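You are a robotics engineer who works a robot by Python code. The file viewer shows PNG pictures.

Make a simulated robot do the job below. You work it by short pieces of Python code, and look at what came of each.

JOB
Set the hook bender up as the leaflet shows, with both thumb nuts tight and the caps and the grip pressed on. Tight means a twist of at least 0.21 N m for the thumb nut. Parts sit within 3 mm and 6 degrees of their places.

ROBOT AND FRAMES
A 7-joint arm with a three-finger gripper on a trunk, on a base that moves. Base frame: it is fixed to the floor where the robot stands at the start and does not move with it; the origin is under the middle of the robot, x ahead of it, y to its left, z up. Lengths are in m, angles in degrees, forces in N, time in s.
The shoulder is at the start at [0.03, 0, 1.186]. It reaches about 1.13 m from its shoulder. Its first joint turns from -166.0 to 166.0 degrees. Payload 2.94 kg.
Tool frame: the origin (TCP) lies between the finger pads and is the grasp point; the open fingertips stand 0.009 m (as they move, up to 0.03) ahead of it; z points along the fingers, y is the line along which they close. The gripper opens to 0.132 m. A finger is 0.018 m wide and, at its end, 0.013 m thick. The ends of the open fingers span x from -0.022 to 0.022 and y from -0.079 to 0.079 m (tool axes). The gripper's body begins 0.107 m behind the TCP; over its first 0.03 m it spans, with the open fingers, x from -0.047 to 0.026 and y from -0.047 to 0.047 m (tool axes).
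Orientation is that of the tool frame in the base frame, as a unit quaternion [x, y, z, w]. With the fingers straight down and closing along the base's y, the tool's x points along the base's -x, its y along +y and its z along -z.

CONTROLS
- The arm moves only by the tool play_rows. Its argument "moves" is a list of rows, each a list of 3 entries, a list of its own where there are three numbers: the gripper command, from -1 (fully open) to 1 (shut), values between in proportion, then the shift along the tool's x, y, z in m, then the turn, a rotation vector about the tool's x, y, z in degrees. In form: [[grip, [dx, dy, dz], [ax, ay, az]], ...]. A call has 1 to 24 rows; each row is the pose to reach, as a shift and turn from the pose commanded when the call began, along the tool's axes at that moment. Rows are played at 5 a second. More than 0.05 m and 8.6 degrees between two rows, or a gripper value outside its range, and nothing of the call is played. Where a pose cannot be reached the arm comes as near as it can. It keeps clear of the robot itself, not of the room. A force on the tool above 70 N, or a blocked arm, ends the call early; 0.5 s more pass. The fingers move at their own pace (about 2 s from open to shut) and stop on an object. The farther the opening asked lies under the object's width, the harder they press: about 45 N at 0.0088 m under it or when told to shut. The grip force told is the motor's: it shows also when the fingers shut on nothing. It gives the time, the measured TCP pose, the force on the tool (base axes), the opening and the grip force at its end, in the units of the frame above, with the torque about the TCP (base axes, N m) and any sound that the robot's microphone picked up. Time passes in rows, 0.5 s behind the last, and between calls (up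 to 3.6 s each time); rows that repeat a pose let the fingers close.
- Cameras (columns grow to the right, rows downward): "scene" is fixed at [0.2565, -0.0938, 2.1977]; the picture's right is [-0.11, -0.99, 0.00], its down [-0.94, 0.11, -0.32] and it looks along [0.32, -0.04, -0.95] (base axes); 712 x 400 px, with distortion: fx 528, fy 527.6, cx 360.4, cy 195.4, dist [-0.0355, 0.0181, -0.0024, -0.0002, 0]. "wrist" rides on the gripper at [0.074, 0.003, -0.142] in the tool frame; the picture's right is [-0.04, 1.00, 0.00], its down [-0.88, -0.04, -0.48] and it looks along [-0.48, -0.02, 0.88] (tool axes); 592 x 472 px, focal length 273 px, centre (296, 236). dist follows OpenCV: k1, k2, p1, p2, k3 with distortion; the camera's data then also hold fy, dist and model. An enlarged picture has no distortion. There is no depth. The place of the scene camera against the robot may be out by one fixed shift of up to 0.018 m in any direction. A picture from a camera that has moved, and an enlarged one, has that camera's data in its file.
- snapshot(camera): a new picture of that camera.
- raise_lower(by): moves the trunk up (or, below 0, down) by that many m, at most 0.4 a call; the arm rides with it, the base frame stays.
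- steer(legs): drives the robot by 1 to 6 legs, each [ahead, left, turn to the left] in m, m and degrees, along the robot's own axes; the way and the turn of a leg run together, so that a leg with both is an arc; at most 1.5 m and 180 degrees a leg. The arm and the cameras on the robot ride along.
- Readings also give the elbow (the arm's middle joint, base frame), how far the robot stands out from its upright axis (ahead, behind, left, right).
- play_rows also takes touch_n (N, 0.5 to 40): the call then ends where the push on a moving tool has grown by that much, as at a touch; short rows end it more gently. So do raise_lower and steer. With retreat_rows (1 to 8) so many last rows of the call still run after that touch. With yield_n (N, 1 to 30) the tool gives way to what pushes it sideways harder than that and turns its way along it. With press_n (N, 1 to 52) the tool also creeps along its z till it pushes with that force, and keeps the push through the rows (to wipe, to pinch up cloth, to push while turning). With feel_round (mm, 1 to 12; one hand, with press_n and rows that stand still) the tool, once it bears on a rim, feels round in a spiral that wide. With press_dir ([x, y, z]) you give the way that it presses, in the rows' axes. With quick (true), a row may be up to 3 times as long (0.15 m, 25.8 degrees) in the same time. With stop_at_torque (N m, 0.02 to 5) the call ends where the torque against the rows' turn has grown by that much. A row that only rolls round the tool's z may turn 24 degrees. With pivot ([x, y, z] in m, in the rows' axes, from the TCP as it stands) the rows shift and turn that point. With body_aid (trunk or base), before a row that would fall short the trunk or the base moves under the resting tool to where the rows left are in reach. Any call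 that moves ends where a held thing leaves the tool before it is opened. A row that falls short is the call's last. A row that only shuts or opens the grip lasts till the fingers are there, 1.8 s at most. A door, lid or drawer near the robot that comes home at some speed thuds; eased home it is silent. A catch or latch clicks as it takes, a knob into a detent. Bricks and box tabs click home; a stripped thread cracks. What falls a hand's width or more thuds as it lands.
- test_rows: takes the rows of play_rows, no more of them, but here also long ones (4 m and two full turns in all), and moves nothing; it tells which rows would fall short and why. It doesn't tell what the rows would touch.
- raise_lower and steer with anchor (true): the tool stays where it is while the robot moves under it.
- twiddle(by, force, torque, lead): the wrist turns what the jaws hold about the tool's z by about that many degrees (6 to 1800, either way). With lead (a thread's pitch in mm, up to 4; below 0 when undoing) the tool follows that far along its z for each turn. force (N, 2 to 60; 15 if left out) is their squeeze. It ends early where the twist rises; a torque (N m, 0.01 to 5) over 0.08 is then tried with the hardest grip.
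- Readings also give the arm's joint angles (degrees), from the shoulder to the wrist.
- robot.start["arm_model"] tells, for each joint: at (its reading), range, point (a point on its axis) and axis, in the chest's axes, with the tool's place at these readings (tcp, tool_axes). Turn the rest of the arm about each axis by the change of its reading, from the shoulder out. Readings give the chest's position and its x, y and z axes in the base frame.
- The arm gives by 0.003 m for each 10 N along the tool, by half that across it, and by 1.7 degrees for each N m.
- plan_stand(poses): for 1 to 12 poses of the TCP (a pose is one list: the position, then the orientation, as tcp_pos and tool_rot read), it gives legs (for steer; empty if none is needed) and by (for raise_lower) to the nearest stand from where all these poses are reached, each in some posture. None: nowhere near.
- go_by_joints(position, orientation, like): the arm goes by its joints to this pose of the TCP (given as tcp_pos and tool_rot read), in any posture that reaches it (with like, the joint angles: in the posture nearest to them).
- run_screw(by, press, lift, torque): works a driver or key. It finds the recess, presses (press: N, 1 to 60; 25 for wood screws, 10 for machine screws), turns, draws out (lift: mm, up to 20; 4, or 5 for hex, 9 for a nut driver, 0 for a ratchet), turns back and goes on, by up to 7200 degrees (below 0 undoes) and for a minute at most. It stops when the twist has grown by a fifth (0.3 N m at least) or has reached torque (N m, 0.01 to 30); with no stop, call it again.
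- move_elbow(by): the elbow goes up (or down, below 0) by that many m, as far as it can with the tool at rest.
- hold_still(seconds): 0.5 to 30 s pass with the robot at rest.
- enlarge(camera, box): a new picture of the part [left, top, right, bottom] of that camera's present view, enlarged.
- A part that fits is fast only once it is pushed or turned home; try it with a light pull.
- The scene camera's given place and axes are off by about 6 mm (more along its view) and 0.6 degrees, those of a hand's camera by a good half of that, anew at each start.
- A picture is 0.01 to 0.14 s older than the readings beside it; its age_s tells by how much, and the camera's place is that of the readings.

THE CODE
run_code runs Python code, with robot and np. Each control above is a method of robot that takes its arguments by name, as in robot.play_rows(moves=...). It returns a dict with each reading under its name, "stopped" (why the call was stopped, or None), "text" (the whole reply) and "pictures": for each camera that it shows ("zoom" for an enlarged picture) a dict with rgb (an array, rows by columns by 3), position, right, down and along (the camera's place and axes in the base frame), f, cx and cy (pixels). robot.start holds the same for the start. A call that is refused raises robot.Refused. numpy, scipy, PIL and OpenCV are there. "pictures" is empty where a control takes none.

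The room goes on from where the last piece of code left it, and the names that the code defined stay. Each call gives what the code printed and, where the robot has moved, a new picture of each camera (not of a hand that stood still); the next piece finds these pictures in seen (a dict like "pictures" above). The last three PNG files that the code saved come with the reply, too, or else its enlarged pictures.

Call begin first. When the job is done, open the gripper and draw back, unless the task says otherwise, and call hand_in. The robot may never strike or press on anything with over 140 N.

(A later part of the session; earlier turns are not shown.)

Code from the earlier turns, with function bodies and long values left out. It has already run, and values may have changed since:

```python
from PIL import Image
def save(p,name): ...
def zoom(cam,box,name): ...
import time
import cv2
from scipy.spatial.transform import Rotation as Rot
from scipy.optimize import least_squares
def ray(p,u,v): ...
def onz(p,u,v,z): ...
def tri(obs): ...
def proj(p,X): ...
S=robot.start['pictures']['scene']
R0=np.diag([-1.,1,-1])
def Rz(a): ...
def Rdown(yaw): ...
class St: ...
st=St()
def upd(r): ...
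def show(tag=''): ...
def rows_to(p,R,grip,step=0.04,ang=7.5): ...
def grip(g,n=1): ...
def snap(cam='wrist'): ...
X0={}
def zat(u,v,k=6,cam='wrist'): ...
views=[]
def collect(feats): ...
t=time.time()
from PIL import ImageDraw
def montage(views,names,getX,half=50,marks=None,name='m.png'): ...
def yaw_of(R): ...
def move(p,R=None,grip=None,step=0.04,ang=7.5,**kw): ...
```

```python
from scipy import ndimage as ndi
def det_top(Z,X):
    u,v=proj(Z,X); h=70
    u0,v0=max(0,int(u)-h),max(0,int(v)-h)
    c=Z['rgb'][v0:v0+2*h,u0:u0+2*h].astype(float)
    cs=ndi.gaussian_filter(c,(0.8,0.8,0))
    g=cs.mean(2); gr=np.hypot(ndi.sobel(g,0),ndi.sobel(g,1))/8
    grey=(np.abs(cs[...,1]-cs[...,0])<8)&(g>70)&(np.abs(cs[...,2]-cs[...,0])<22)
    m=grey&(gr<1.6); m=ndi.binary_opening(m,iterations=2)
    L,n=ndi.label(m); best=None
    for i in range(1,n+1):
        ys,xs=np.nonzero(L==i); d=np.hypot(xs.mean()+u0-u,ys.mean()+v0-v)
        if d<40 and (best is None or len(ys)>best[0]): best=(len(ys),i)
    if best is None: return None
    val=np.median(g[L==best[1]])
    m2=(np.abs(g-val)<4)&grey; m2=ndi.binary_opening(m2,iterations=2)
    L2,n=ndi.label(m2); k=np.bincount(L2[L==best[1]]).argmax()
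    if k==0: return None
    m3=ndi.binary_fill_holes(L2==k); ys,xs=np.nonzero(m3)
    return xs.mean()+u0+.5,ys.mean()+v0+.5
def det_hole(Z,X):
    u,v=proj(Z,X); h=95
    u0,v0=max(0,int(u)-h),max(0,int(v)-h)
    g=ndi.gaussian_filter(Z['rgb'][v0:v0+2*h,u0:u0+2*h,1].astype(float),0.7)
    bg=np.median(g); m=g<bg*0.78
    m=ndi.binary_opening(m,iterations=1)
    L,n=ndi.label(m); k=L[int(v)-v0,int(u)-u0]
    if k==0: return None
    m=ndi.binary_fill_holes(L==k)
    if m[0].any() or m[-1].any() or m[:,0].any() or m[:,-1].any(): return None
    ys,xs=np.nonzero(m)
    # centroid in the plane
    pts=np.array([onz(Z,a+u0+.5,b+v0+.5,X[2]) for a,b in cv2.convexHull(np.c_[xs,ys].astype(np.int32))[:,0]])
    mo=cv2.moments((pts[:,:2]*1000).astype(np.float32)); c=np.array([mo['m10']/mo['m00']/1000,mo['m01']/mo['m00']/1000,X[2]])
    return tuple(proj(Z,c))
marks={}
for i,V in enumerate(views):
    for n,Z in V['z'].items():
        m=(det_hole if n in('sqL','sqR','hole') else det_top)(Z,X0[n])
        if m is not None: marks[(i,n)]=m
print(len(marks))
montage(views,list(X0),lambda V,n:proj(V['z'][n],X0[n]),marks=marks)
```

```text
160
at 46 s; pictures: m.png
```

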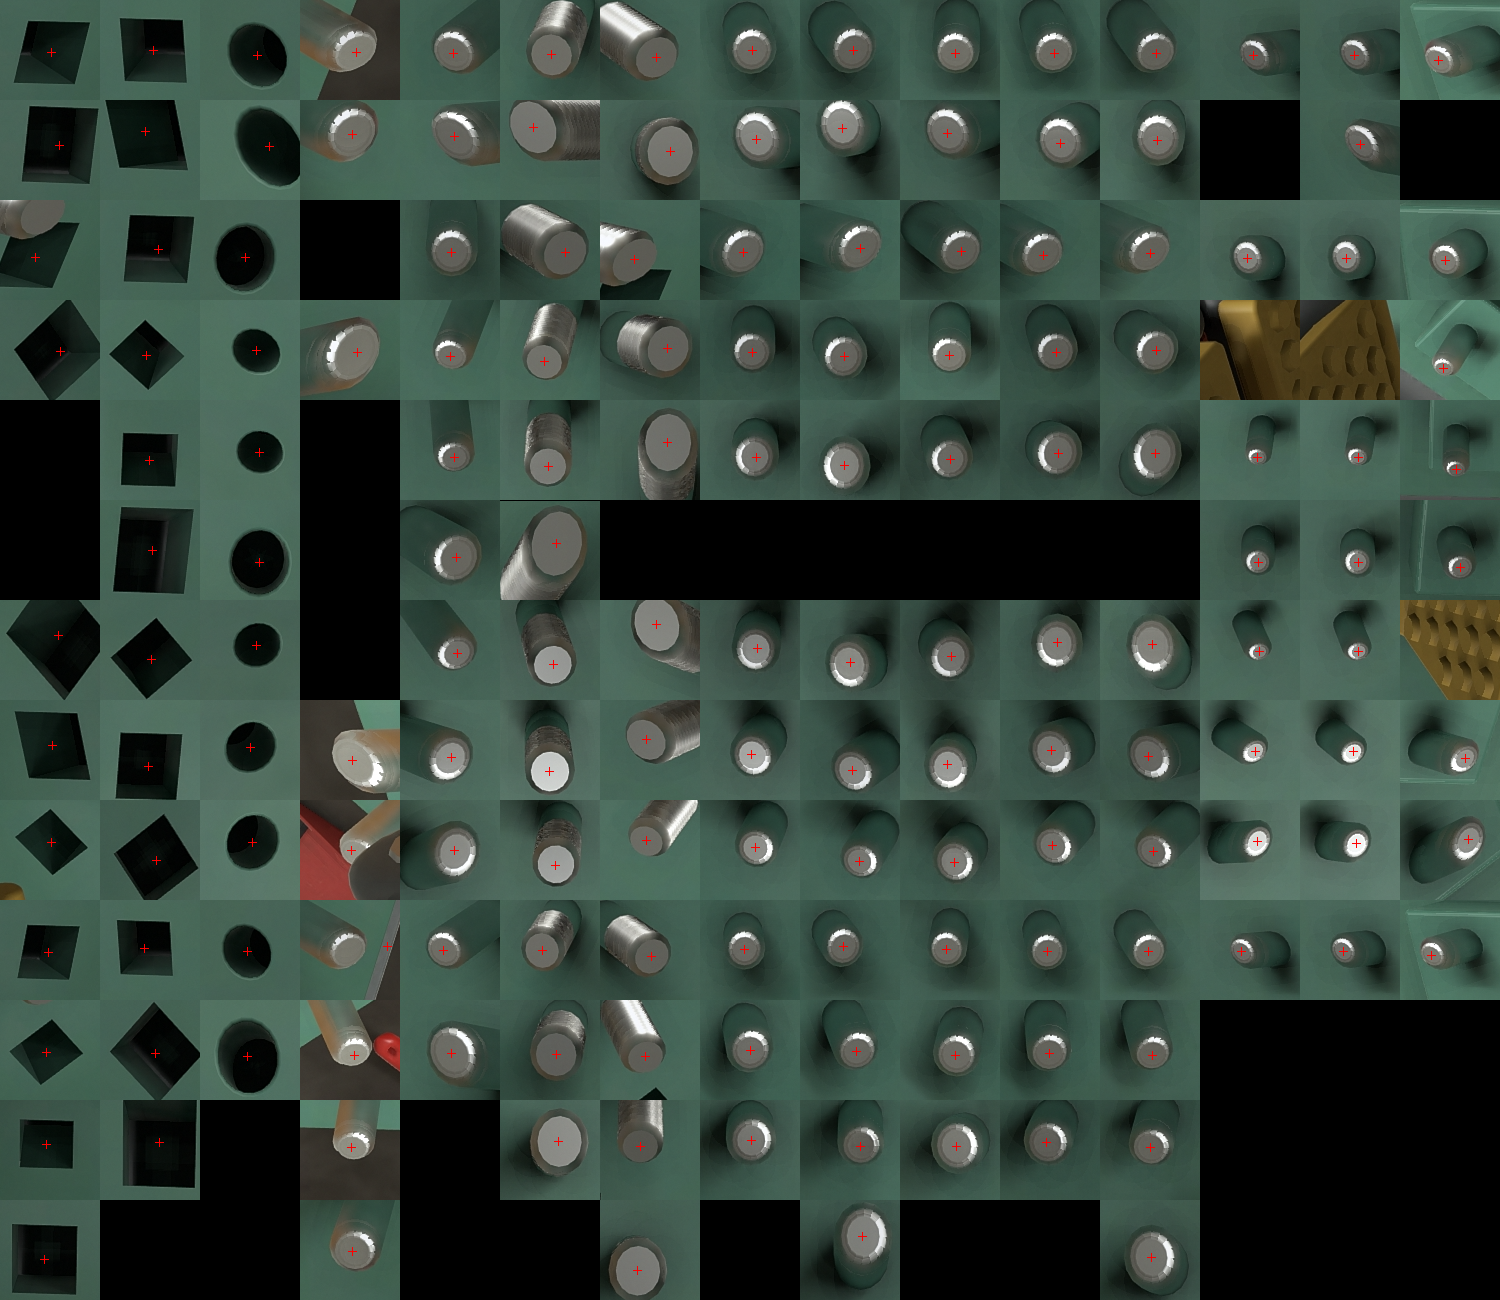

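```python
def camR(p):
    M=np.c_[p['right'],p['down'],p['along']].astype(float); U,_,Vt=np.linalg.svd(M); return U@Vt
names=list(X0)
bad={(2,'sqL'),(8,'post'),(9,'post'),(10,'sL'),(10,'hole')}
obs=[(i,names.index(n),np.array([(m[0]-views[i]['z'][n]['cx'])/views[i]['z'][n]['f'],(m[1]-views[i]['z'][n]['cy'])/views[i]['z'][n]['f']])) for (i,n),m in marks.items() if (i,n) not in bad]
nv=len(views); CR=[camR(V['P']) for V in views]; CP=[np.array(V['P']['position']) for V in views]
oi=np.array([o[0] for o in obs]);oj=np.array([o[1] for o in obs]);ouv=np.array([o[2] for o in obs])
def unpack(x): return x[:3],x[3:6],x[6],x[7:7+3*len(names)].reshape(-1,3),x[7+3*len(names):].reshape(nv,6)
def resid(x,sp=0.0004,sr=0.002,sf=1e-5):
    dt,dr,fs,X,E=unpack(x)
    Rs=[];Ps=[]
    for i in range(nv):
        Re=Rot.from_rotvec(E[i,3:]).as_matrix(); tcp=views[i]['p']
        Rs.append(Re@CR[i]@Rot.from_rotvec(dr).as_matrix()); Ps.append(tcp+Re@(CP[i]+CR[i]@dt-tcp)+E[i,:3])
    Rs=np.array(Rs);Ps=np.array(Ps)
    c=np.einsum('nji,nj->ni',Rs[oi],X[oj]-Ps[oi])
    e=((1+fs)*c[:,:2]/c[:,2:]-ouv)*1640/0.7
    return np.r_[e.ravel(),(E[:,:3]/sp).ravel(),(E[:,3:]/sr).ravel(),dt/0.004,dr/0.007,fs/sf]
x0=np.r_[np.zeros(7),np.array([X0[n] for n in names]).ravel(),np.zeros(nv*6)]
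for sf in(1e-5,0.02):
    sol=least_squares(resid,x0,loss='soft_l1',f_scale=2,x_scale=1e-3,kwargs=dict(sf=sf))
    dt,dr,fs,X,E=unpack(sol.x)
    print('dt',dt*1000,'dr',np.degrees(dr),'fs',fs,'rms px',np.sqrt(np.mean(sol.fun[:2*len(obs)]**2))*0.7,sol.cost)
    cov=np.linalg.inv(sol.jac.T@sol.jac);print('sd',np.sqrt(np.diag(cov))[:10]*1000)
print(np.c_[E[:,:3]*1000,np.degrees(E[:,3:])].round(2))
for n,x in zip(names,X): print(n,x)
```

```text
dt [ 0.0175  0.6878 -0.447 ] dr [ 0.1185 -0.0254 -0.1542] fs -1.1299510187744549e-07 rms px 0.3043341673821208 53.76169485096408
sd [0.2177 1.8866 3.4728 0.8039 1.2789 1.9775 0.01   0.3362 0.3319 3.9784]
dt [ 0.0263  0.8377 -0.365 ] dr [ 0.1132 -0.0277 -0.1551] fs -0.0016879276903271534 rms px 0.29960128587121343 52.80601533818448
sd [0.2176 1.8901 3.4743 0.8044 1.277  1.9763 1.2182 0.3358 0.336  3.9856]
[[ 0.05 -0.48  0.19 -0.05  0.02  0.01]
 [ 1.41  0.22  1.45  0.02 -0.06  0.01]
 [ 0.1  -0.21  0.77 -0.01  0.05  0.01]
 [-0.16 -0.23 -0.64  0.02 -0.01  0.06]
 [-0.36  0.39 -0.14 -0.01  0.04 -0.08]
 [-0.24  0.27 -0.09  0.02  0.03  0.02]
 [-0.31 -0.31 -0.72 -0.05  0.02  0.01]
 [ 0.88 -0.27  0.03 -0.05 -0.05 -0.04]
 [ 0.24 -0.04  0.14  0.03  0.01 -0.07]
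 [ 0.03  0.94 -0.3   0.04 -0.02  0.07]
 [ 0.02 -0.29  0.   -0.06  0.07 -0.  ]
 [-0.48  0.63 -0.2   0.1  -0.03 -0.01]
 [-0.31 -0.25  0.12 -0.02  0.01  0.01]]
sqL [ 0.4904 -0.0487  0.7802]
sqR [ 0.5417 -0.2272  0.7806]
hole [ 0.5087 -0.2647  0.7805]
post [0.4948 0.0087 0.8324]
pivot [ 0.5633 -0.2697  0.8145]
sR [ 0.5206 -0.199   0.8192]
sL [ 0.4875 -0.0838  0.8189]
n1 [ 0.5097 -0.1606  0.8   ]
n2 [ 0.4986 -0.1222  0.7999]
f1 [ 0.5391 -0.1729  0.8002]
f2 [ 0.5281 -0.1345  0.8001]
f3 [ 0.5171 -0.0961  0.8002]
b1 [ 0.5294 -0.3468  0.7928]
b2 [ 0.5212 -0.3181  0.7928]
stop [ 0.572  -0.3543  0.8068]
at 46 s; pictures: none, as the robot has not moved
```

```python
sol=least_squares(resid,x0,loss='soft_l1',f_scale=2,x_scale=1e-3)
DT,DR,fs,X,E=unpack(sol.x); BASE=dict(zip(names,X.copy()))
def corr(p):
    if 'corr' in p: return p
    q=dict(p);C=camR(p);q['position']=np.array(p['position'])+C@DT;C=C@Rot.from_rotvec(DR).as_matrix()
    q['right'],q['down'],q['along']=C.T;q['corr']=True;q['tcp']=st.p.copy();q['Rt']=st.R.copy();return q
def snap(cam='wrist'):
    r=robot.snapshot(camera=cam); p=r['pictures'][cam]; return corr(p) if cam=='wrist' else p
_zat=zat
def zat(u,v,k=6,cam='wrist'):
    p=_zat(u,v,k,cam); return corr(p) if cam=='wrist' else p
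def zoom(cam,box,name=None):
    p=robot.enlarge(camera=cam,box=box)['pictures']['zoom']
    if name: save(p,name)
    return corr(p) if cam=='wrist' else p
YB=16.05
eu=Rz(YB)@np.array([0,-1.,0]); ev=Rz(YB)@np.array([1.,0,0]); ez=np.array([0,0,1.])
O=BASE['f2'].copy(); O[2]=0
def loc(X): X=np.asarray(X)-O; return np.array([X@eu,X@ev,X[2]])
def glob(u,v,z): return O+u*eu+v*ev+z*ez
for n in names: print(n,(loc(BASE[n])*1000).round(1))
def Rtilt(yaw,pitch): # pitch>0: fingers point away from the camera side
    return Rz(yaw)@Rot.from_euler('y',-pitch,degrees=True).as_matrix()@R0
move([0.5,-0.1,1.0],Rdown(YB))
move([0.62,-0.06,1.0],Rtilt(YB,35)); show(); L1=snap()
```

```text
sqL [-92.8 -12.5 780. ]
sqR [ 92.8 -12.6 780.3]
hole [119.7 -54.6 780.2]
post [-146.8    7.6  832. ]
pivot [139.7  -3.6 814.2]
sR [ 59.9 -25.  818.9]
sL [-59.9 -25.  818.6]
n1 [ 20.  -24.9 799.8]
n2 [-20.  -24.9 799.7]
f1 [ 40.   -0.  799.9]
f2 [  0.    0.  799.8]
f3 [-39.9   0.  800. ]
b1 [204.4 -57.4 792.5]
b2 [174.5 -57.4 792.5]
stop [223.3 -18.6 806.5]
 p [ 0.6193 -0.0579  0.9984] yaw 16.34 tilt [  9.66 -33.66] F [ 0.8 -0.3 -0.8] T [ 0.   -0.07 -0.01] w 0.1319 gf 0.0 stop None t 50.3
at 50 s; pictures: scene, wrist
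```

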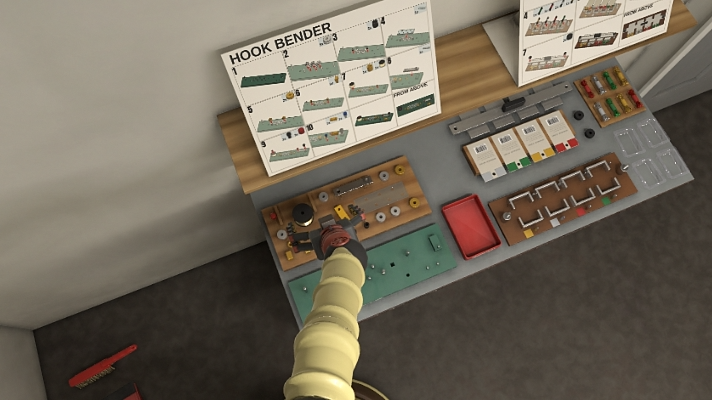

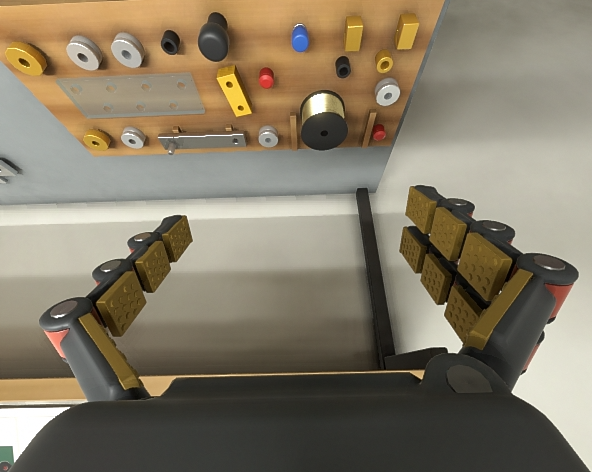

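```python
o,d1=ray(L1,0,379);_,d2=ray(L1,420,371);n=np.cross(d1,d2)
for uv in[(247,194),(400,141),(560,82)]:
    so,sd=ray(S,*uv);t=((o-so)@n)/(sd@n);print(so+t*sd,loc(so+t*sd))
for uv in [(374,190),(0,205)]: print('table back',loc(onz(L1,*uv,0.76)))
for uv in [(393,146),(90,155)]: print('board back',loc(onz(L1,*uv,0.78)))
zoom('wrist',[0,0,240,190],'z1.png');zoom('wrist',[200,0,440,190],'z2.png')
```

```text
[0.6696 0.1161 1.0749] [-0.2017  0.2053  1.0749]
[ 0.7605 -0.2443  1.074 ] [0.1698 0.193  1.074 ]
[ 0.8733 -0.6551  1.0728] [0.5958 0.1878 1.0728]
table back [-0.1945  0.4024  0.76  ]
table back [0.5529 0.4103 0.76  ]
board back [-0.189   0.2676  0.78  ]
board back [0.2578 0.2633 0.78  ]
at 50 s; pictures: z1.png, z2.png
```

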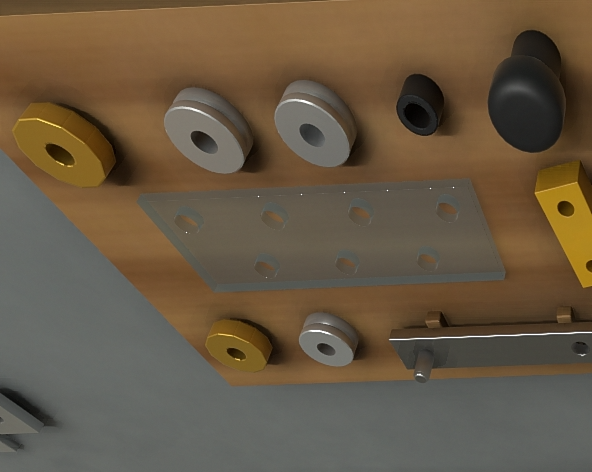

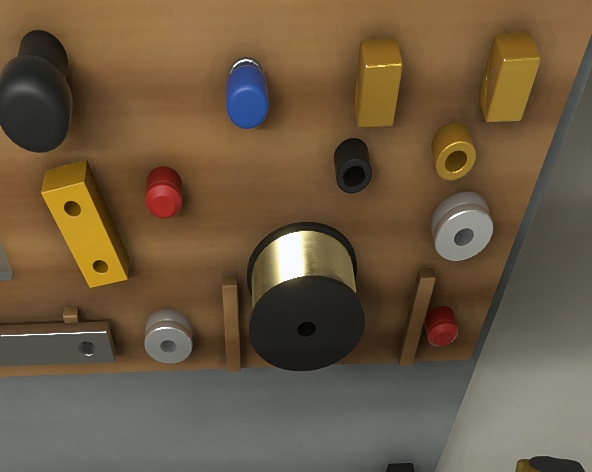

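```python
move(glob(0.0,0.0,1.0),Rtilt(YB,35))
move(glob(0.0,0.02,1.20),Rtilt(YB,60)); grip(-1,2); show(); print(st.r['text']); L2=snap(); print(loc(L2['position']))
```

```text
p [ 0.5483 -0.1297  1.2004] yaw 15.85 tilt [ 16.76 -57.77] F [-0.4 -0.1 -0.6] T [0.   0.   0.01] w 0.1319 gf 0.2 stop None t 53.9
clock: 53.9
tcp_pos: [0.5483, -0.1297, 1.2004]
tool_rot: [-0.121, 0.857, 0.072, 0.496]
wrist_force: [-0.4, -0.1, -0.6]
mean force: [-0.32, 0.22, -0.05]
wrist_torque: [0.0, 0.0, 0.01]
gripper_width: 0.1319
grasp_force: 0.2
joint angles: [33.7, -46.2, 77.2, 93.7, 82.1, 42.2, -109.8]
elbow: [0.0223, 0.0051, 1.5359]
joints allow a turn about the tool's z of: [310.0, -70.0]
trunk travel left (down, up): [-0.275, 0.265]
robot x, y, heading: [-0.0001, -0.0022, -0.2]
stands out: [0.582, 0.27, 0.272, 0.27]
chest position: [0.0035, -0.0, 1.2108]
chest axes: [[1.0, 0.0, -0.0019], [0.0, 1.0, -0.0004], [0.0019, 0.0004, 1.0]]
[-0.0014 -0.1404  1.2107]
at 54 s; pictures: scene, wrist
```

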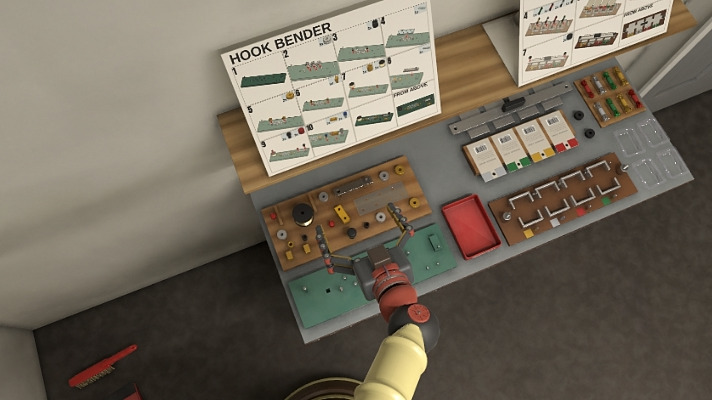

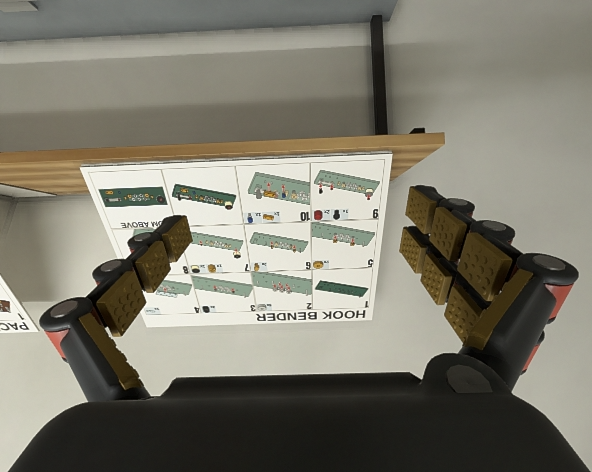

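```python
o,d1=ray(L1,0,379);_,d2=ray(L1,420,371);n=np.cross(d1,d2)
for uv in[(444,132),(200,144),(0,153)]:
    so,sd=ray(L2,*uv);t=((o-so)@n)/(sd@n);print(loc(so+t*sd))
def saver(p,name): Image.fromarray(p['rgb'][::-1,::-1]).save(name)
saver(zoom('wrist',[88,160,180,233]),'z1.png')
saver(zoom('wrist',[160,160,250,232]),'z2.png')
saver(zoom('wrist',[232,160,322,232]),'z3.png')
```

```text
[-0.1887  0.208   1.0749]
[0.1271 0.213  1.0741]
[0.3978 0.2144 1.0733]
at 54 s; pictures: z1.png, z2.png, z3.png
```

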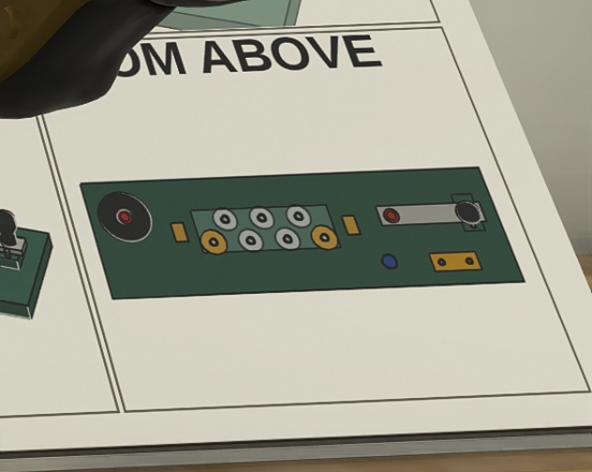

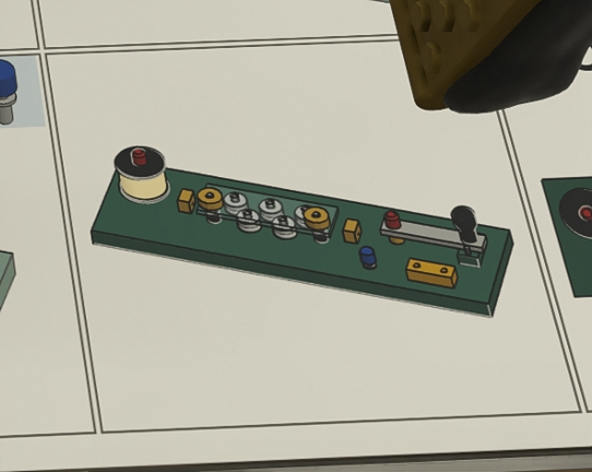

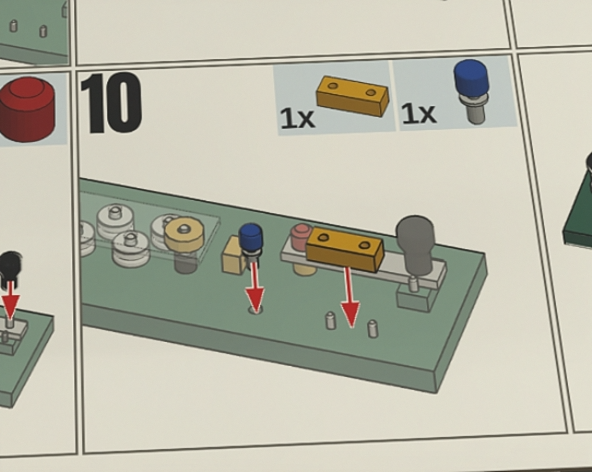

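```python
move(glob(0.12,0.06,1.22),Rtilt(YB,60)); L3=snap(); save(L3,'z0.png')
def panel(uv,name,k=5.5):
    pass
saver(zoom('wrist',[215,150,345,254]),'z1.png')
saver(zoom('wrist',[215,235,345,339]),'z2.png')
saver(zoom('wrist',[300,225,410,313]),'z3.png')
```

```text
at 56 s; pictures: scene, wrist, z1.png, z2.png, z3.png
```

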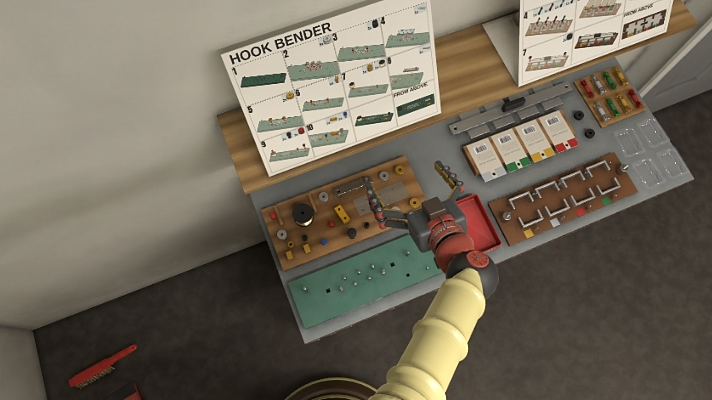

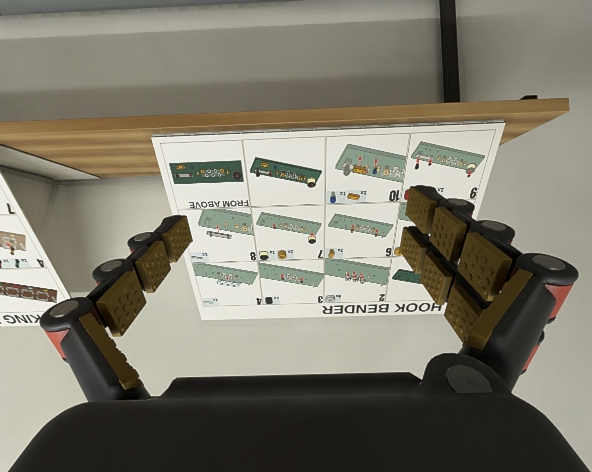

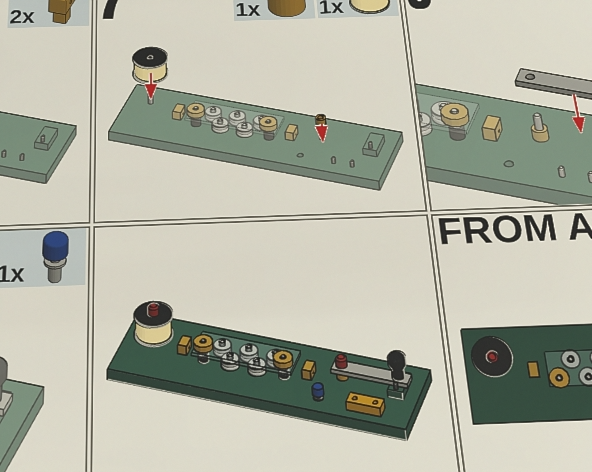

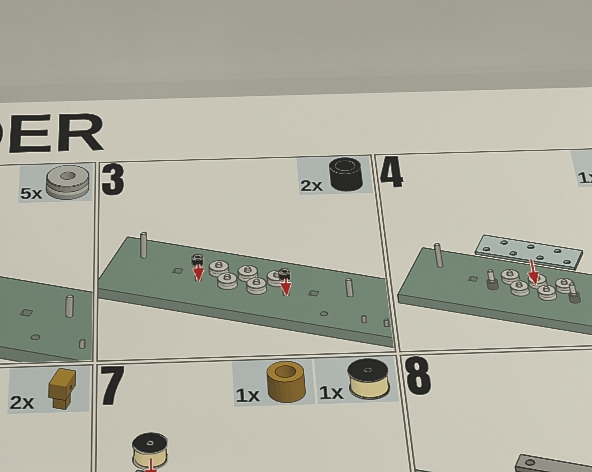

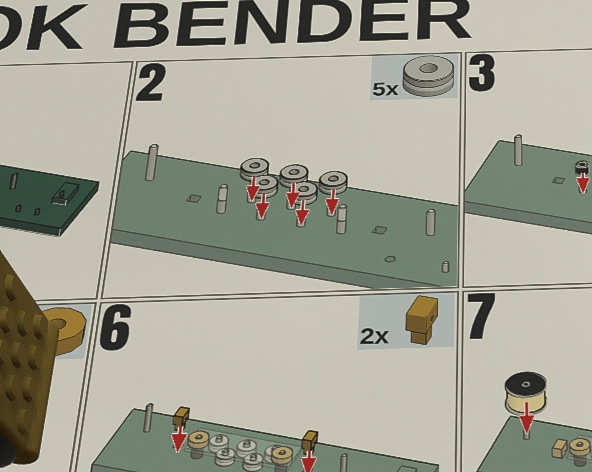

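```python
Z=zoom('scene',[350,150,560,330])
im=Image.fromarray(Z['rgb']).resize((1424,796));d=ImageDraw.Draw(im)
for s in [0,0.107,0.137,0.198,0.268]:
    c=st.p-st.R[:,2]*s
    for yy in [-0.05,0,0.05]:
        u,v=proj(Z,c+st.R[:,1]*yy)*2; d.ellipse([u-3,v-3,u+3,v+3],fill='cyan')
im.save('z1.png')
```

```text
at 56 s; pictures: z1.png
```

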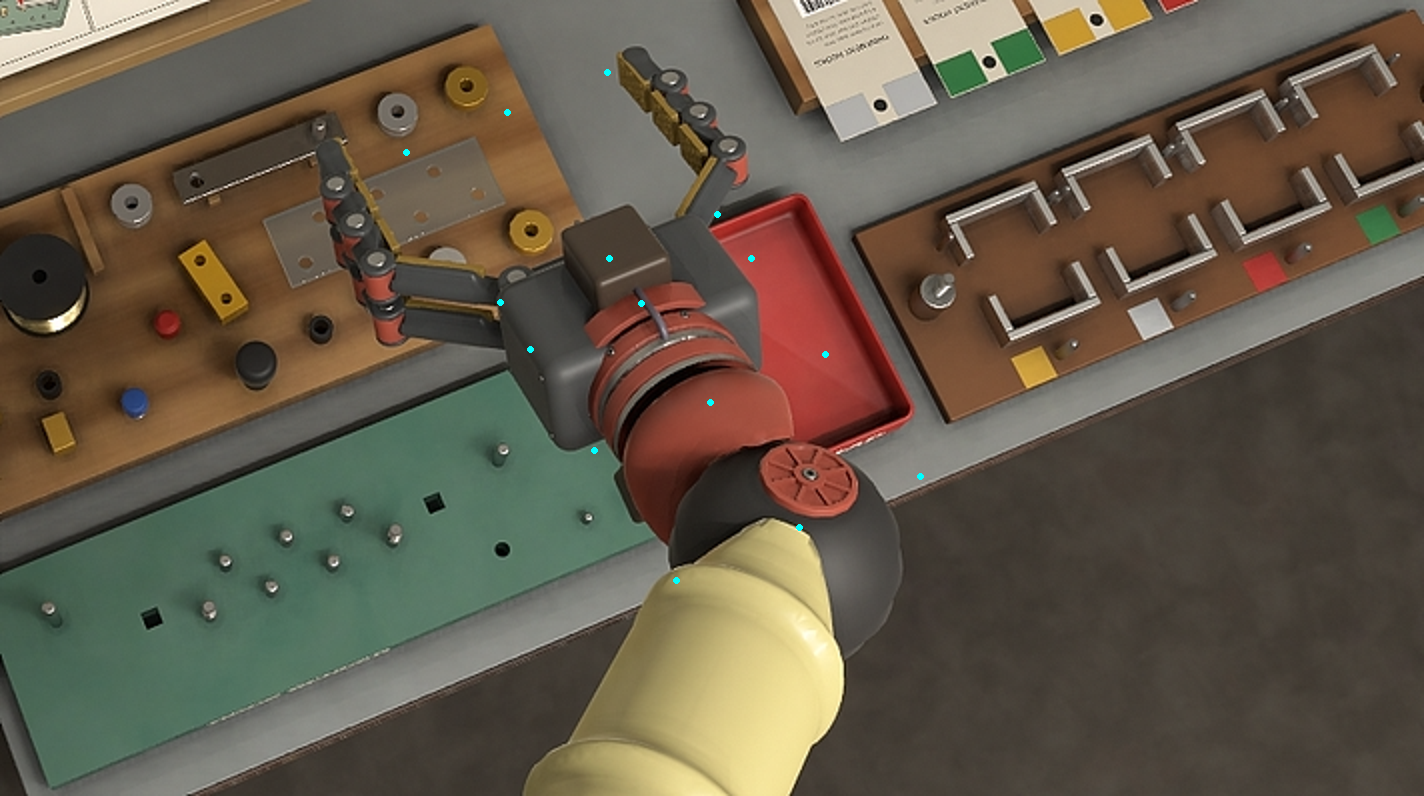

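```python
HAND=[([0,0,-0.268],0.048),([0,0,-0.235],0.045),([0,0,-0.2],0.045),([0.074,0,-0.15],0.03)]+[([x,y,z],0.005) for x in(-0.05,0.03) for y in(-0.055,0.055) for z in(-0.107,-0.175)]+[([-0.06,0,-0.16],0.02)]+[([0,y,z],0.025) for y in(-0.08,0.08) for z in (0,-0.06)]
def shelf_clear(p,R):
    m=9
    for c,r in HAND:
        q=loc(p+R@np.array(c)); dv=0.209-q[1]; dz=1.072-q[2]
        d=np.hypot(max(dv,0),max(dz,0)) if (dv>0 or dz>0) else max(dv,dz)
        m=min(m,d-r)
    return m
def move(p,R=None,grip=None,step=0.04,ang=7.5,minc=0.006,**kw):
    if R is None: R=st.R
    if grip is not None: st.grip=grip
    p=np.asarray(p,float)
    dy=yaw_of(R)-yaw_of(st.R)
    if abs(dy)>150:
        move((p+st.p)/2,Rdown(yaw_of(st.R)+dy/2),None,step,ang,**kw)
    rv=Rot.from_matrix(st.R.T@R).as_rotvec()
    c=min(shelf_clear(st.p+(p-st.p)*s,st.R@Rot.from_rotvec(rv*s).as_matrix()) for s in np.linspace(0.05,1,20))
    if c<minc: raise RuntimeError('shelf clearance %.4f'%c)
    for it in range(8):
        rows=rows_to(p,R,st.grip,step,ang)
        r=upd(robot.play_rows(moves=rows[:24],**kw))
        if len(rows)<=24 or r['stopped']: break
    if r['stopped']: print('STOPPED',r['stopped'])
    return r
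move(glob(0.05,0.0,1.05),Rtilt(YB,30))
move(glob(0.12,0.12,0.90),Rtilt(YB,0)); grip(-1,2); show(); print(st.r['joint angles'],shelf_clear(st.p,st.R))
def tiles(k=3,box=(0,0,592,375)):
    w=592/k;h=472/k;out=[]
    nx=int(np.ceil((box[2]-box[0])/(w*0.8)));ny=int(np.ceil((box[3]-box[1])/(h*0.8)))
    for v in np.linspace(box[1]+h/2,box[3]-h/2,ny):
        for u in np.linspace(box[0]+w/2,box[2]-w/2,nx): out.append(zat(u,v,k))
    return out
B1=snap()
```

```text
p [ 0.675  -0.2184  0.9004] yaw 15.87 tilt [ 0.02 -0.11] F [-0.1  0.  -0.2] T [0.02 0.   0.01] w 0.1319 gf 0.0 stop None t 61.6
[18.7, 31.0, 43.5, 58.3, 0.0, 46.7, -34.7] 0.01337342283644945
at 62 s; pictures: scene, wrist
```

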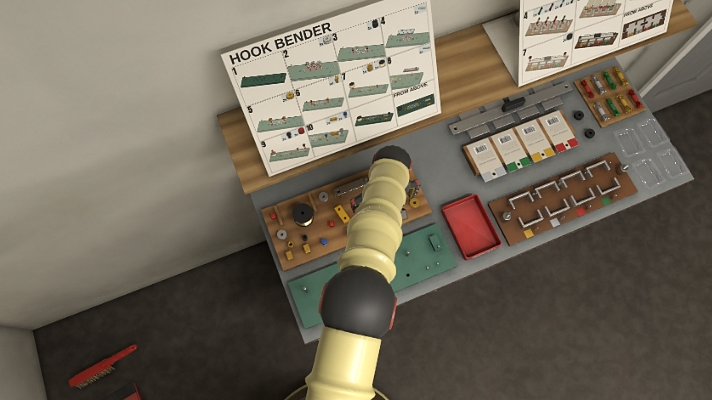

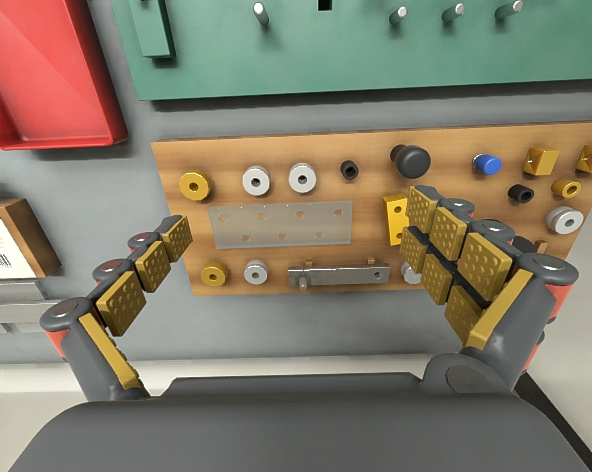

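```python
BV=[]
def survey(box):
    V={'P':snap(),'T':tiles(4,box)}; BV.append(V); save(V['P'],'s%d.png'%len(BV)); return V
survey((150,125,592,305))
move(glob(-0.07,0.12,0.90),Rdown(YB)); grip(-1,2); show(); survey((0,125,450,305))
move(glob(-0.05,0.13,0.88),Rtilt(YB,28)); grip(-1,2); show(); survey((0,110,450,290))
move(glob(0.12,0.13,0.88),Rtilt(YB,28)); grip(-1,2); show(); survey((130,110,592,290))
```

```text
p [ 0.6245 -0.0323  0.8979] yaw 15.87 tilt [-0.1  -0.13] F [-1.  -0.2 -0.4] T [ 0.    0.05 -0.02] w 0.1319 gf 0.1 stop None t 64.2
 p [ 0.6378 -0.0492  0.8842] yaw 16.10 tilt [  7.6  -26.49] F [ 0.2  0.7 -0.4] T [ 0.02  0.02 -0.02] w 0.1319 gf 0.1 stop None t 66.1
 p [ 0.6883 -0.2158  0.878 ] yaw 16.07 tilt [  8.03 -27.05] F [-0.3 -0.3  0.1] T [-0.02  0.02  0.  ] w 0.1319 gf 0.0 stop None t 68.7
at 69 s; pictures: scene, wrist, s2.png, s3.png, s4.png
```

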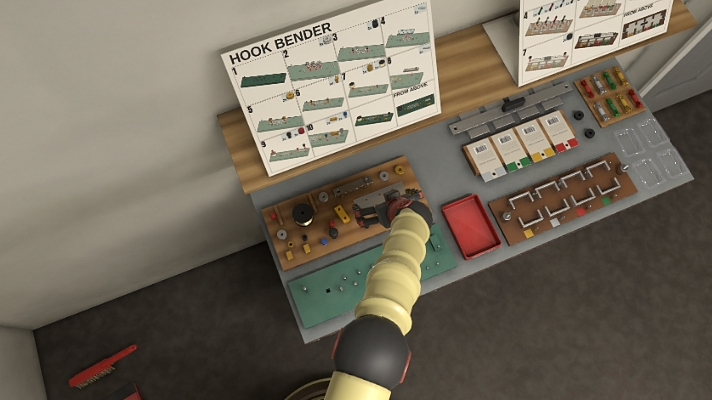

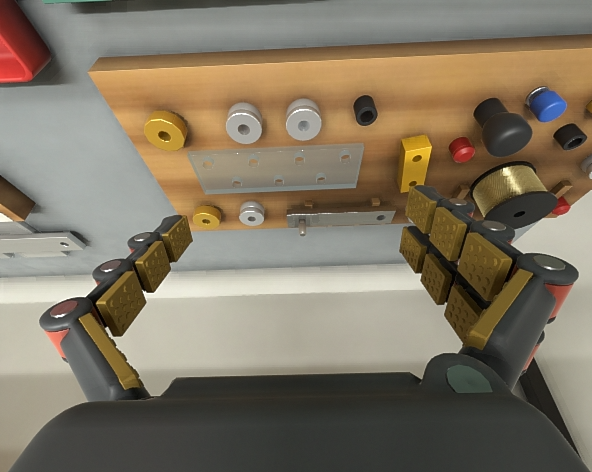

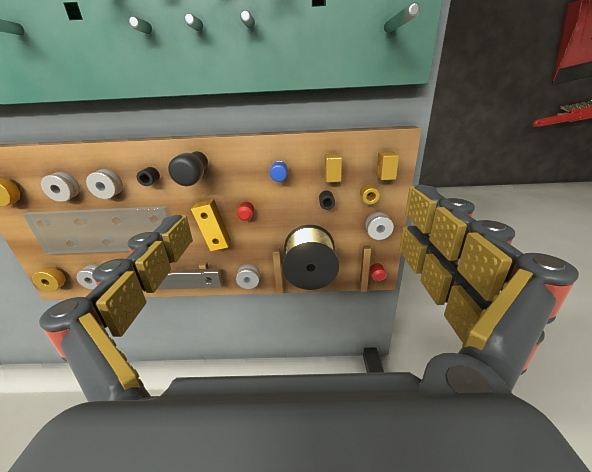

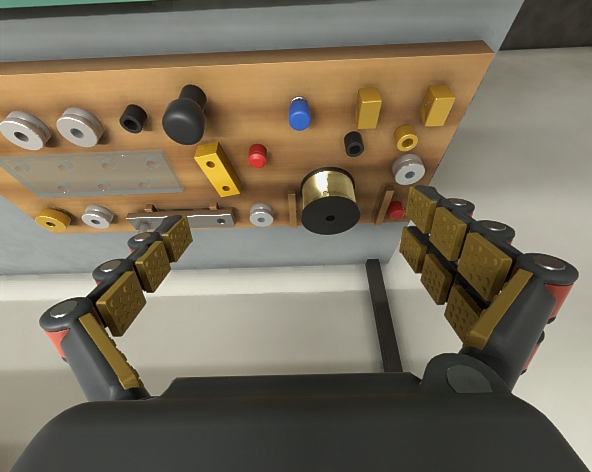

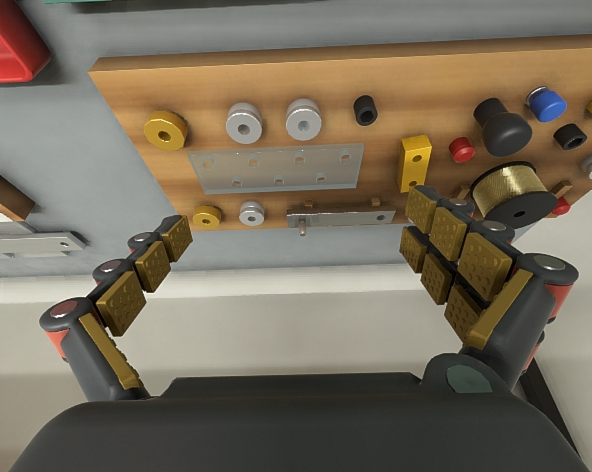

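```python
px=[dict(nutA=(196,187),rolA=(256,183),rolB=(302,180),spcA=(350,172),grip=(414,163),blue=(489,165),gA=(546,163),spcB=(524,195),bush=(571,190),rolC=(569,222),nutB=(213,277),rolD=(255,274),lh=(378,276),lp=(303,288),c1=(151,142)),
dict(rolA=(57,188),rolB=(102,185),spcA=(146,178),grip=(184,170),blue=(279,173),gA=(334,171),gB=(390,168),spcB=(327,202),bush=(371,198),rolC=(381,229),capA=(246,213),capB=(380,274),spool=(310,267),rolE=(247,279),lh=(208,281),nutB=(47,282),k1=(204,215),k2=(216,240),c2=(420,128)),
dict(rolA=(20,133),rolB=(77,129),spcA=(131,123),grip=(184,126),blue=(300,119),spcB=(354,149),bush=(406,141),rolC=(410,173),capA=(257,158),spool=(330,217),rolE=(260,217),nutB=(50,222),rolD=(95,218),lh=(221,218),k1=(211,165),k2=(226,188),capB=(396,212),gA=(369,114),gB=(438,111),c2=(494,53)),
dict(nutA=(163,133),rolA=(243,127),rolB=(303,124),spcA=(367,116),grip=(511,136),blue=(551,108),spcB=(574,143),capA=(463,153),nutB=(205,218),rolD=(251,215),lh=(381,218),lp=(302,233),spool=(521,213),k1=(418,158),k2=(413,183),c1=(89,71))]
PART={}
for n in sorted(set(sum([list(d) for d in px],[]))):
    o=[(BV[i]['P'],*px[i][n]) for i in range(4) if n in px[i]]
    X,res=tri(o);PART[n]=X;print(n,(loc(X)*1000).round(1),(res*1000).round(1))
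def ortho(pics,c,z,hu,hv,res=0.0001):
    # top-down picture in the base's u,v (v up), centred on loc c
    us=np.arange(-hu,hu,res)+res/2; vs=-(np.arange(-hv,hv,res)+res/2)
    U,V=np.meshgrid(us+c[0],vs+c[1]); G=O+U[...,None]*eu+V[...,None]*ev+z*ez
    out=np.zeros(U.shape+(3,),np.uint8); best=np.full(U.shape,-1e9)
    if isinstance(pics,dict): pics=[pics]
    for p in pics:
        uv=proj(p,G); H,Wd=p['rgb'].shape[:2]
        m=np.minimum(np.minimum(uv[...,0],Wd-uv[...,0]),np.minimum(uv[...,1],H-uv[...,1]))
        sel=(m>best)&(m>0)
        if not sel.any(): continue
        im=cv2.remap(np.ascontiguousarray(p['rgb']),(uv[...,0]-.5).astype(np.float32),(uv[...,1]-.5).astype(np.float32),cv2.INTER_CUBIC)
        out[sel]=im[sel];best[sel]=m[sel]
    return out
def gridimg(a,c,hu,hv,res,stepmm=10):
    im=Image.fromarray(a);d=ImageDraw.Draw(im)
    for u in np.arange(np.ceil((c[0]-hu)*1000/stepmm)*stepmm,(c[0]+hu)*1000,stepmm):
        x=(u/1000-c[0]+hu)/res; d.line([x,0,x,6],fill='cyan'); d.text((x+2,5),'%d'%u,fill='cyan')
        for v in np.arange(np.ceil((c[1]-hv)*1000/stepmm)*stepmm,(c[1]+hv)*1000,stepmm):
            y=(c[1]+hv-v/1000)/res; d.line([x-2,y,x+2,y],fill='cyan');d.line([x,y-2,x,y+2],fill='cyan')
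    for v in np.arange(np.ceil((c[1]-hv)*1000/stepmm)*stepmm,(c[1]+hv)*1000,stepmm):
        y=(c[1]+hv-v/1000)/res; d.text((2,y-5),'%d'%v,fill='cyan')
    return im
gridimg(ortho(BV[0]['T'],(0.13,0.18),0.79,0.13,0.09,0.0002),(0.13,0.18),0.13,0.09,0.0002).save('z1.png')
gridimg(ortho(BV[1]['T'],(-0.06,0.18),0.79,0.13,0.09,0.0002),(-0.06,0.18),0.13,0.09,0.0002).save('z2.png')
```

```text
blue [-55.8 113.3 797.4] [1.7 1.  1.4 0.9]
bush [-142.6  141.8  791.9] [0.3 0.1 0.4]
c1 [251.4  82.  783.8] [0.4 0.4]
c2 [-180.5   80.4  788.2] [0.2 0.2]
capA [-18.8 154.3 790.6] [1.2 0.4 1.5]
capB [-160.2  234.2  791.1] [1. 1.]
gA [-106.1  113.5  795.5] [0.4 0.6 0.6]
gB [-154.8  111.7  798.8] [0.6 0.6]
grip [ 14.3  95.7 838.5] [15.8  2.   5.9 13.9]
k1 [ 20.7 152.5 797.4] [1.7 1.3 1.1]
k2 [ 14.9 181.8 796.4] [1.9 0.9 1.5]
lh [ 33.1 233.4 795. ] [0.8 0.7 2.6 2.1]
lp [117.9 233.2 813.2] [0. 0.]
nutA [216.9 122.3 794.5] [1.3 1.3]
nutB [220.8 229.1 792.3] [0.8 0.1 0.4 0.5]
rolA [158.8 120.9 791.6] [1.2 1.5 0.6 0.9]
rolB [114.6 120.2 791. ] [1.  1.7 0.9 1.6]
rolC [-156.1  176.6  791.7] [0.2 0.4 0.4]
rolD [172.3 229.6 789.3] [0.4 0.7 0.5]
rolE [ -9.9 234.8 791.2] [0. 0.]
spcA [ 69.3 114.6 793.3] [0.9 1.8 0.4 1.5]
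spcB [-99.6 144.9 794.5] [1.6 1.6 0.8 2. ]
spool [-81.6 200.7 821.4] [0.7 0.6 1. ]
at 69 s; pictures: z1.png, z2.png
```

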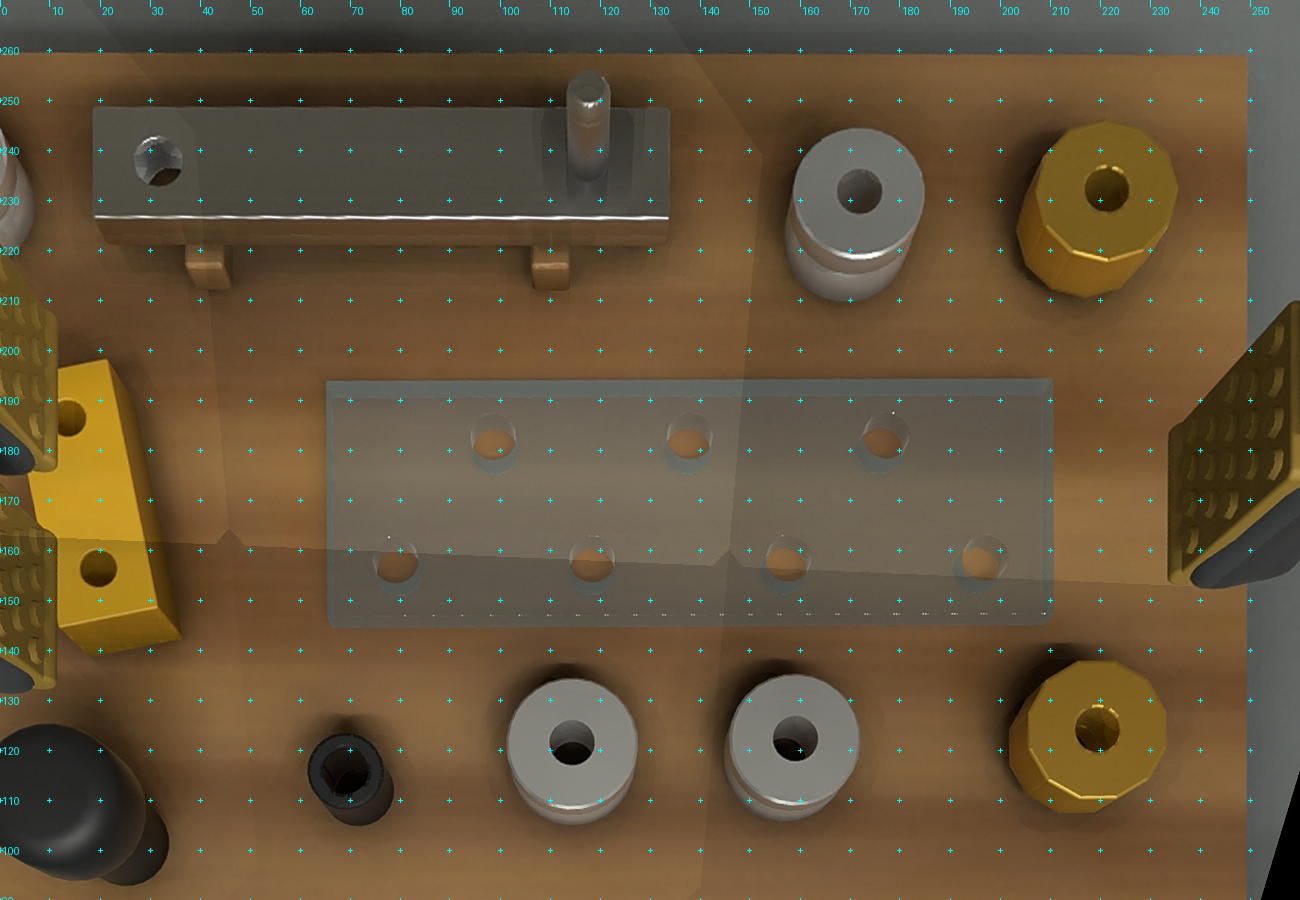

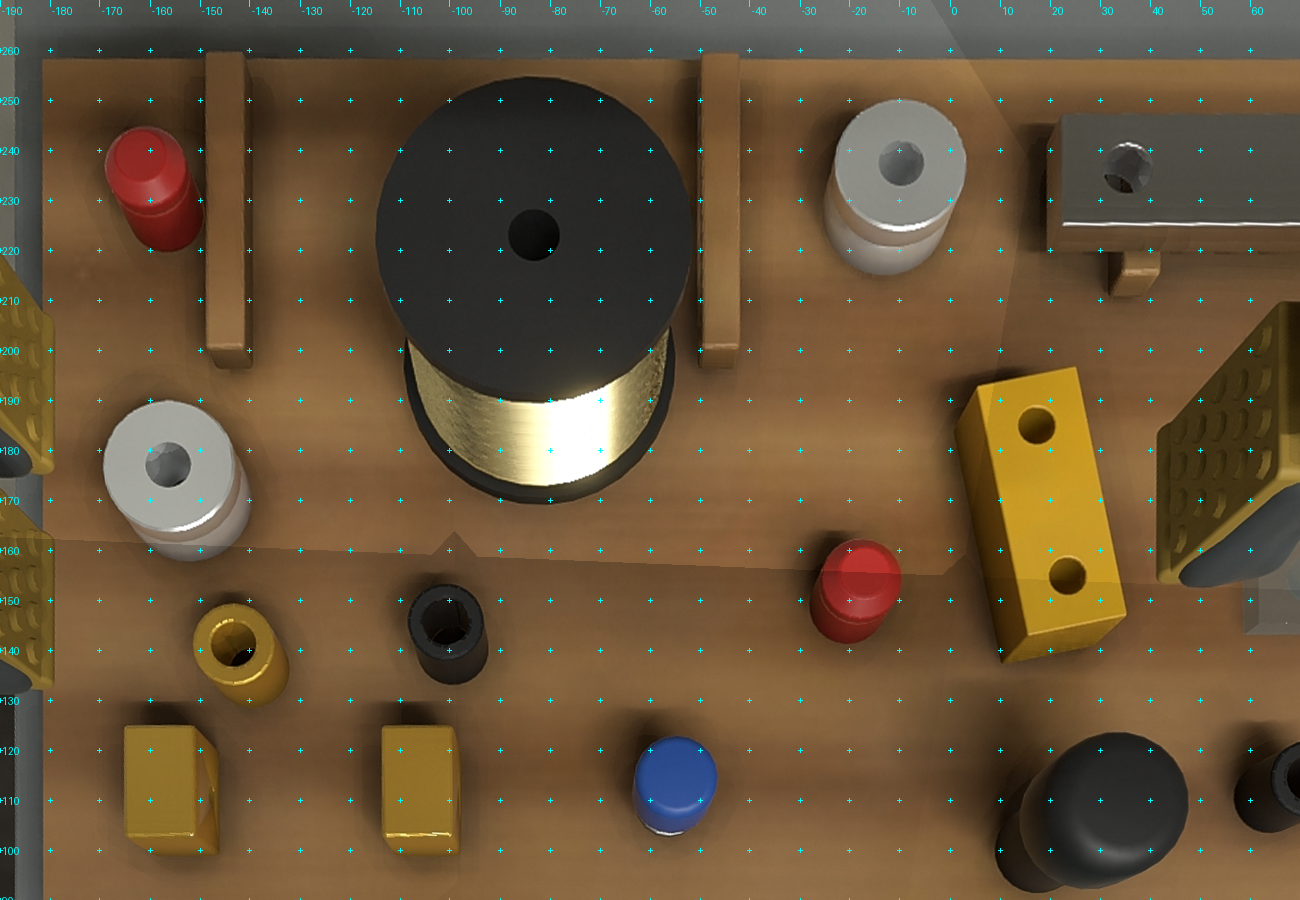

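```python
def gw(w): return float(np.clip(1-w/0.066,-1,1))
def settle(n=2): return upd(robot.play_rows(moves=[[float(st.grip),[0,0,0],[0,0,0]]]*n))
def rel(d,rv=(0,0,0),n=None,step=0.01,**kw):
    # shift d in base axes, turn rv (deg, base axes), relative to the commanded pose
    d=st.R.T@np.asarray(d,float); rv=st.R.T@np.asarray(rv,float)
    if n is None: n=int(max(1,np.ceil(np.linalg.norm(d)/step),np.ceil(np.linalg.norm(rv)/7)))
    return upd(robot.play_rows(moves=[[float(st.grip),list(map(float,d*(i+1)/n)),list(map(float,rv*(i+1)/n))] for i in range(n)],**kw))
move(glob(0.0,0.05,0.92),Rdown(YB),grip=gw(0.06))
move(glob(-0.12,-0.048,0.90),Rdown(YB)); move(glob(-0.12,-0.048,0.83),Rdown(YB)); show()
TIP=[]
for w in(0.06,0.036,0.026,0.014):
    grip(gw(w)); settle()
    r=rel([0,0,-0.04],step=0.002,touch_n=3); show('touch %.3f'%w); settle(3); show('   rest'); print(st.r.get('mean force'))
    TIP.append((st.w,st.p[2]))
    if w==0.026: zoom('wrist',[226,140,366,252],'z1.png'); print(r['text'])
    rel([0,0,0.012])
```

```text
p [ 0.453  -0.0324  0.8293] yaw 16.10 tilt [0.21 0.15] F [0.  0.  0.2] T [0.   0.01 0.  ] w 0.0599 gf 0.0 stop None t 73.9
touch 0.060 p [ 0.4491 -0.0293  0.8086] yaw 16.10 tilt [0.1  0.13] F [-0.3 -1.   1.6] T [-0.08 -0.03 -0.02] w 0.0599 gf 0.3 stop stopped in row 12: the force on the tool changed by as much as was asked; the commanded pose now lies on the row's line, as far along as the tool got t 78.2
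   rest p [ 0.4491 -0.0293  0.8086] yaw 16.10 tilt [0.1  0.13] F [ 0.7 -1.4  1.7] T [-0.07 -0.01 -0.02] w 0.0599 gf 0.4 stop None t 78.8
[-0.62, -0.55, 1.37]
touch 0.036 p [ 0.449  -0.0309  0.8098] yaw 16.10 tilt [0.1  0.13] F [0.5 0.9 1.6] T [-0.02 -0.04 -0.01] w 0.0359 gf 0.0 stop stopped in row 8: the force on the tool changed by as much as was asked; the commanded pose now lies on the row's line, as far along as the tool got t 83.1
   rest p [ 0.4489 -0.0308  0.8098] yaw 16.10 tilt [0.1  0.13] F [0.4 0.5 2.3] T [-0.06 -0.03  0.02] w 0.0359 gf 0.1 stop None t 83.8
[0.22, 0.49, 1.9]
touch 0.026 p [ 0.4494 -0.0319  0.8102] yaw 16.10 tilt [-0.05  0.34] F [0.5 0.4 1.9] T [ 0.   -0.01 -0.01] w 0.026 gf 0.1 stop stopped in row 8: the force on the tool changed by as much as was asked; the commanded pose now lies on the row's line, as far along as the tool got t 88.1
   rest p [ 0.4494 -0.0319  0.8102] yaw 16.10 tilt [-0.05  0.34] F [0.1 0.7 2.2] T [ 0.02 -0.06 -0.02] w 0.026 gf 0.0 stop None t 88.8
[0.06, 0.29, 1.81]
clock: 88.1
tcp_pos: [0.4494, -0.0319, 0.8102]
tool_rot: [-0.14, 0.99, 0.0, -0.003]
wrist_force: [0.5, 0.4, 1.9]
wrist_torque: [0.0, -0.01, -0.01]
gripper_width: 0.026
grasp_force: 0.1
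joint angles: [4.3, 4.8, 66.5, 89.8, 0.3, 19.0, -20.7]
elbow: [0.2754, -0.0148, 1.4566]
joints allow a turn about the tool's z of: [190.0, -150.0]
trunk travel left (down, up): [-0.265, 0.275]
robot x, y, heading: [-0.0001, -0.0022, -0.2]
stands out: [0.502, 0.27, 0.273, 0.27]
chest position: [0.0043, 0.0003, 1.201]
chest axes: [[1.0, 0.0, -0.0037], [0.0, 1.0, -0.0008], [0.0037, 0.0008, 1.0]]
stopped in row 8: the force on the tool changed by as much as was asked; the commanded pose now lies on the row's line, as far along as the tool got
touch 0.014 p [ 0.4472 -0.0308  0.8088] yaw 16.10 tilt [0.07 0.36] F [ 0.4 -0.2  1.1] T [ 0.   -0.05 -0.01] w 0.014 gf 0.2 stop stopped in row 8: the force on the tool changed by as much as was asked; the commanded pose now lies on the row's line, as far along as the tool got t 93.4
   rest p [ 0.4471 -0.0307  0.8088] yaw 16.10 tilt [0.07 0.36] F [-0.4 -0.5  2. ] T [-0.05 -0.04 -0.02] w 0.014 gf 0.0 stop None t 94.0
[0.22, -0.5, 2.04]
at 95 s; pictures: scene, wrist, z1.png
```

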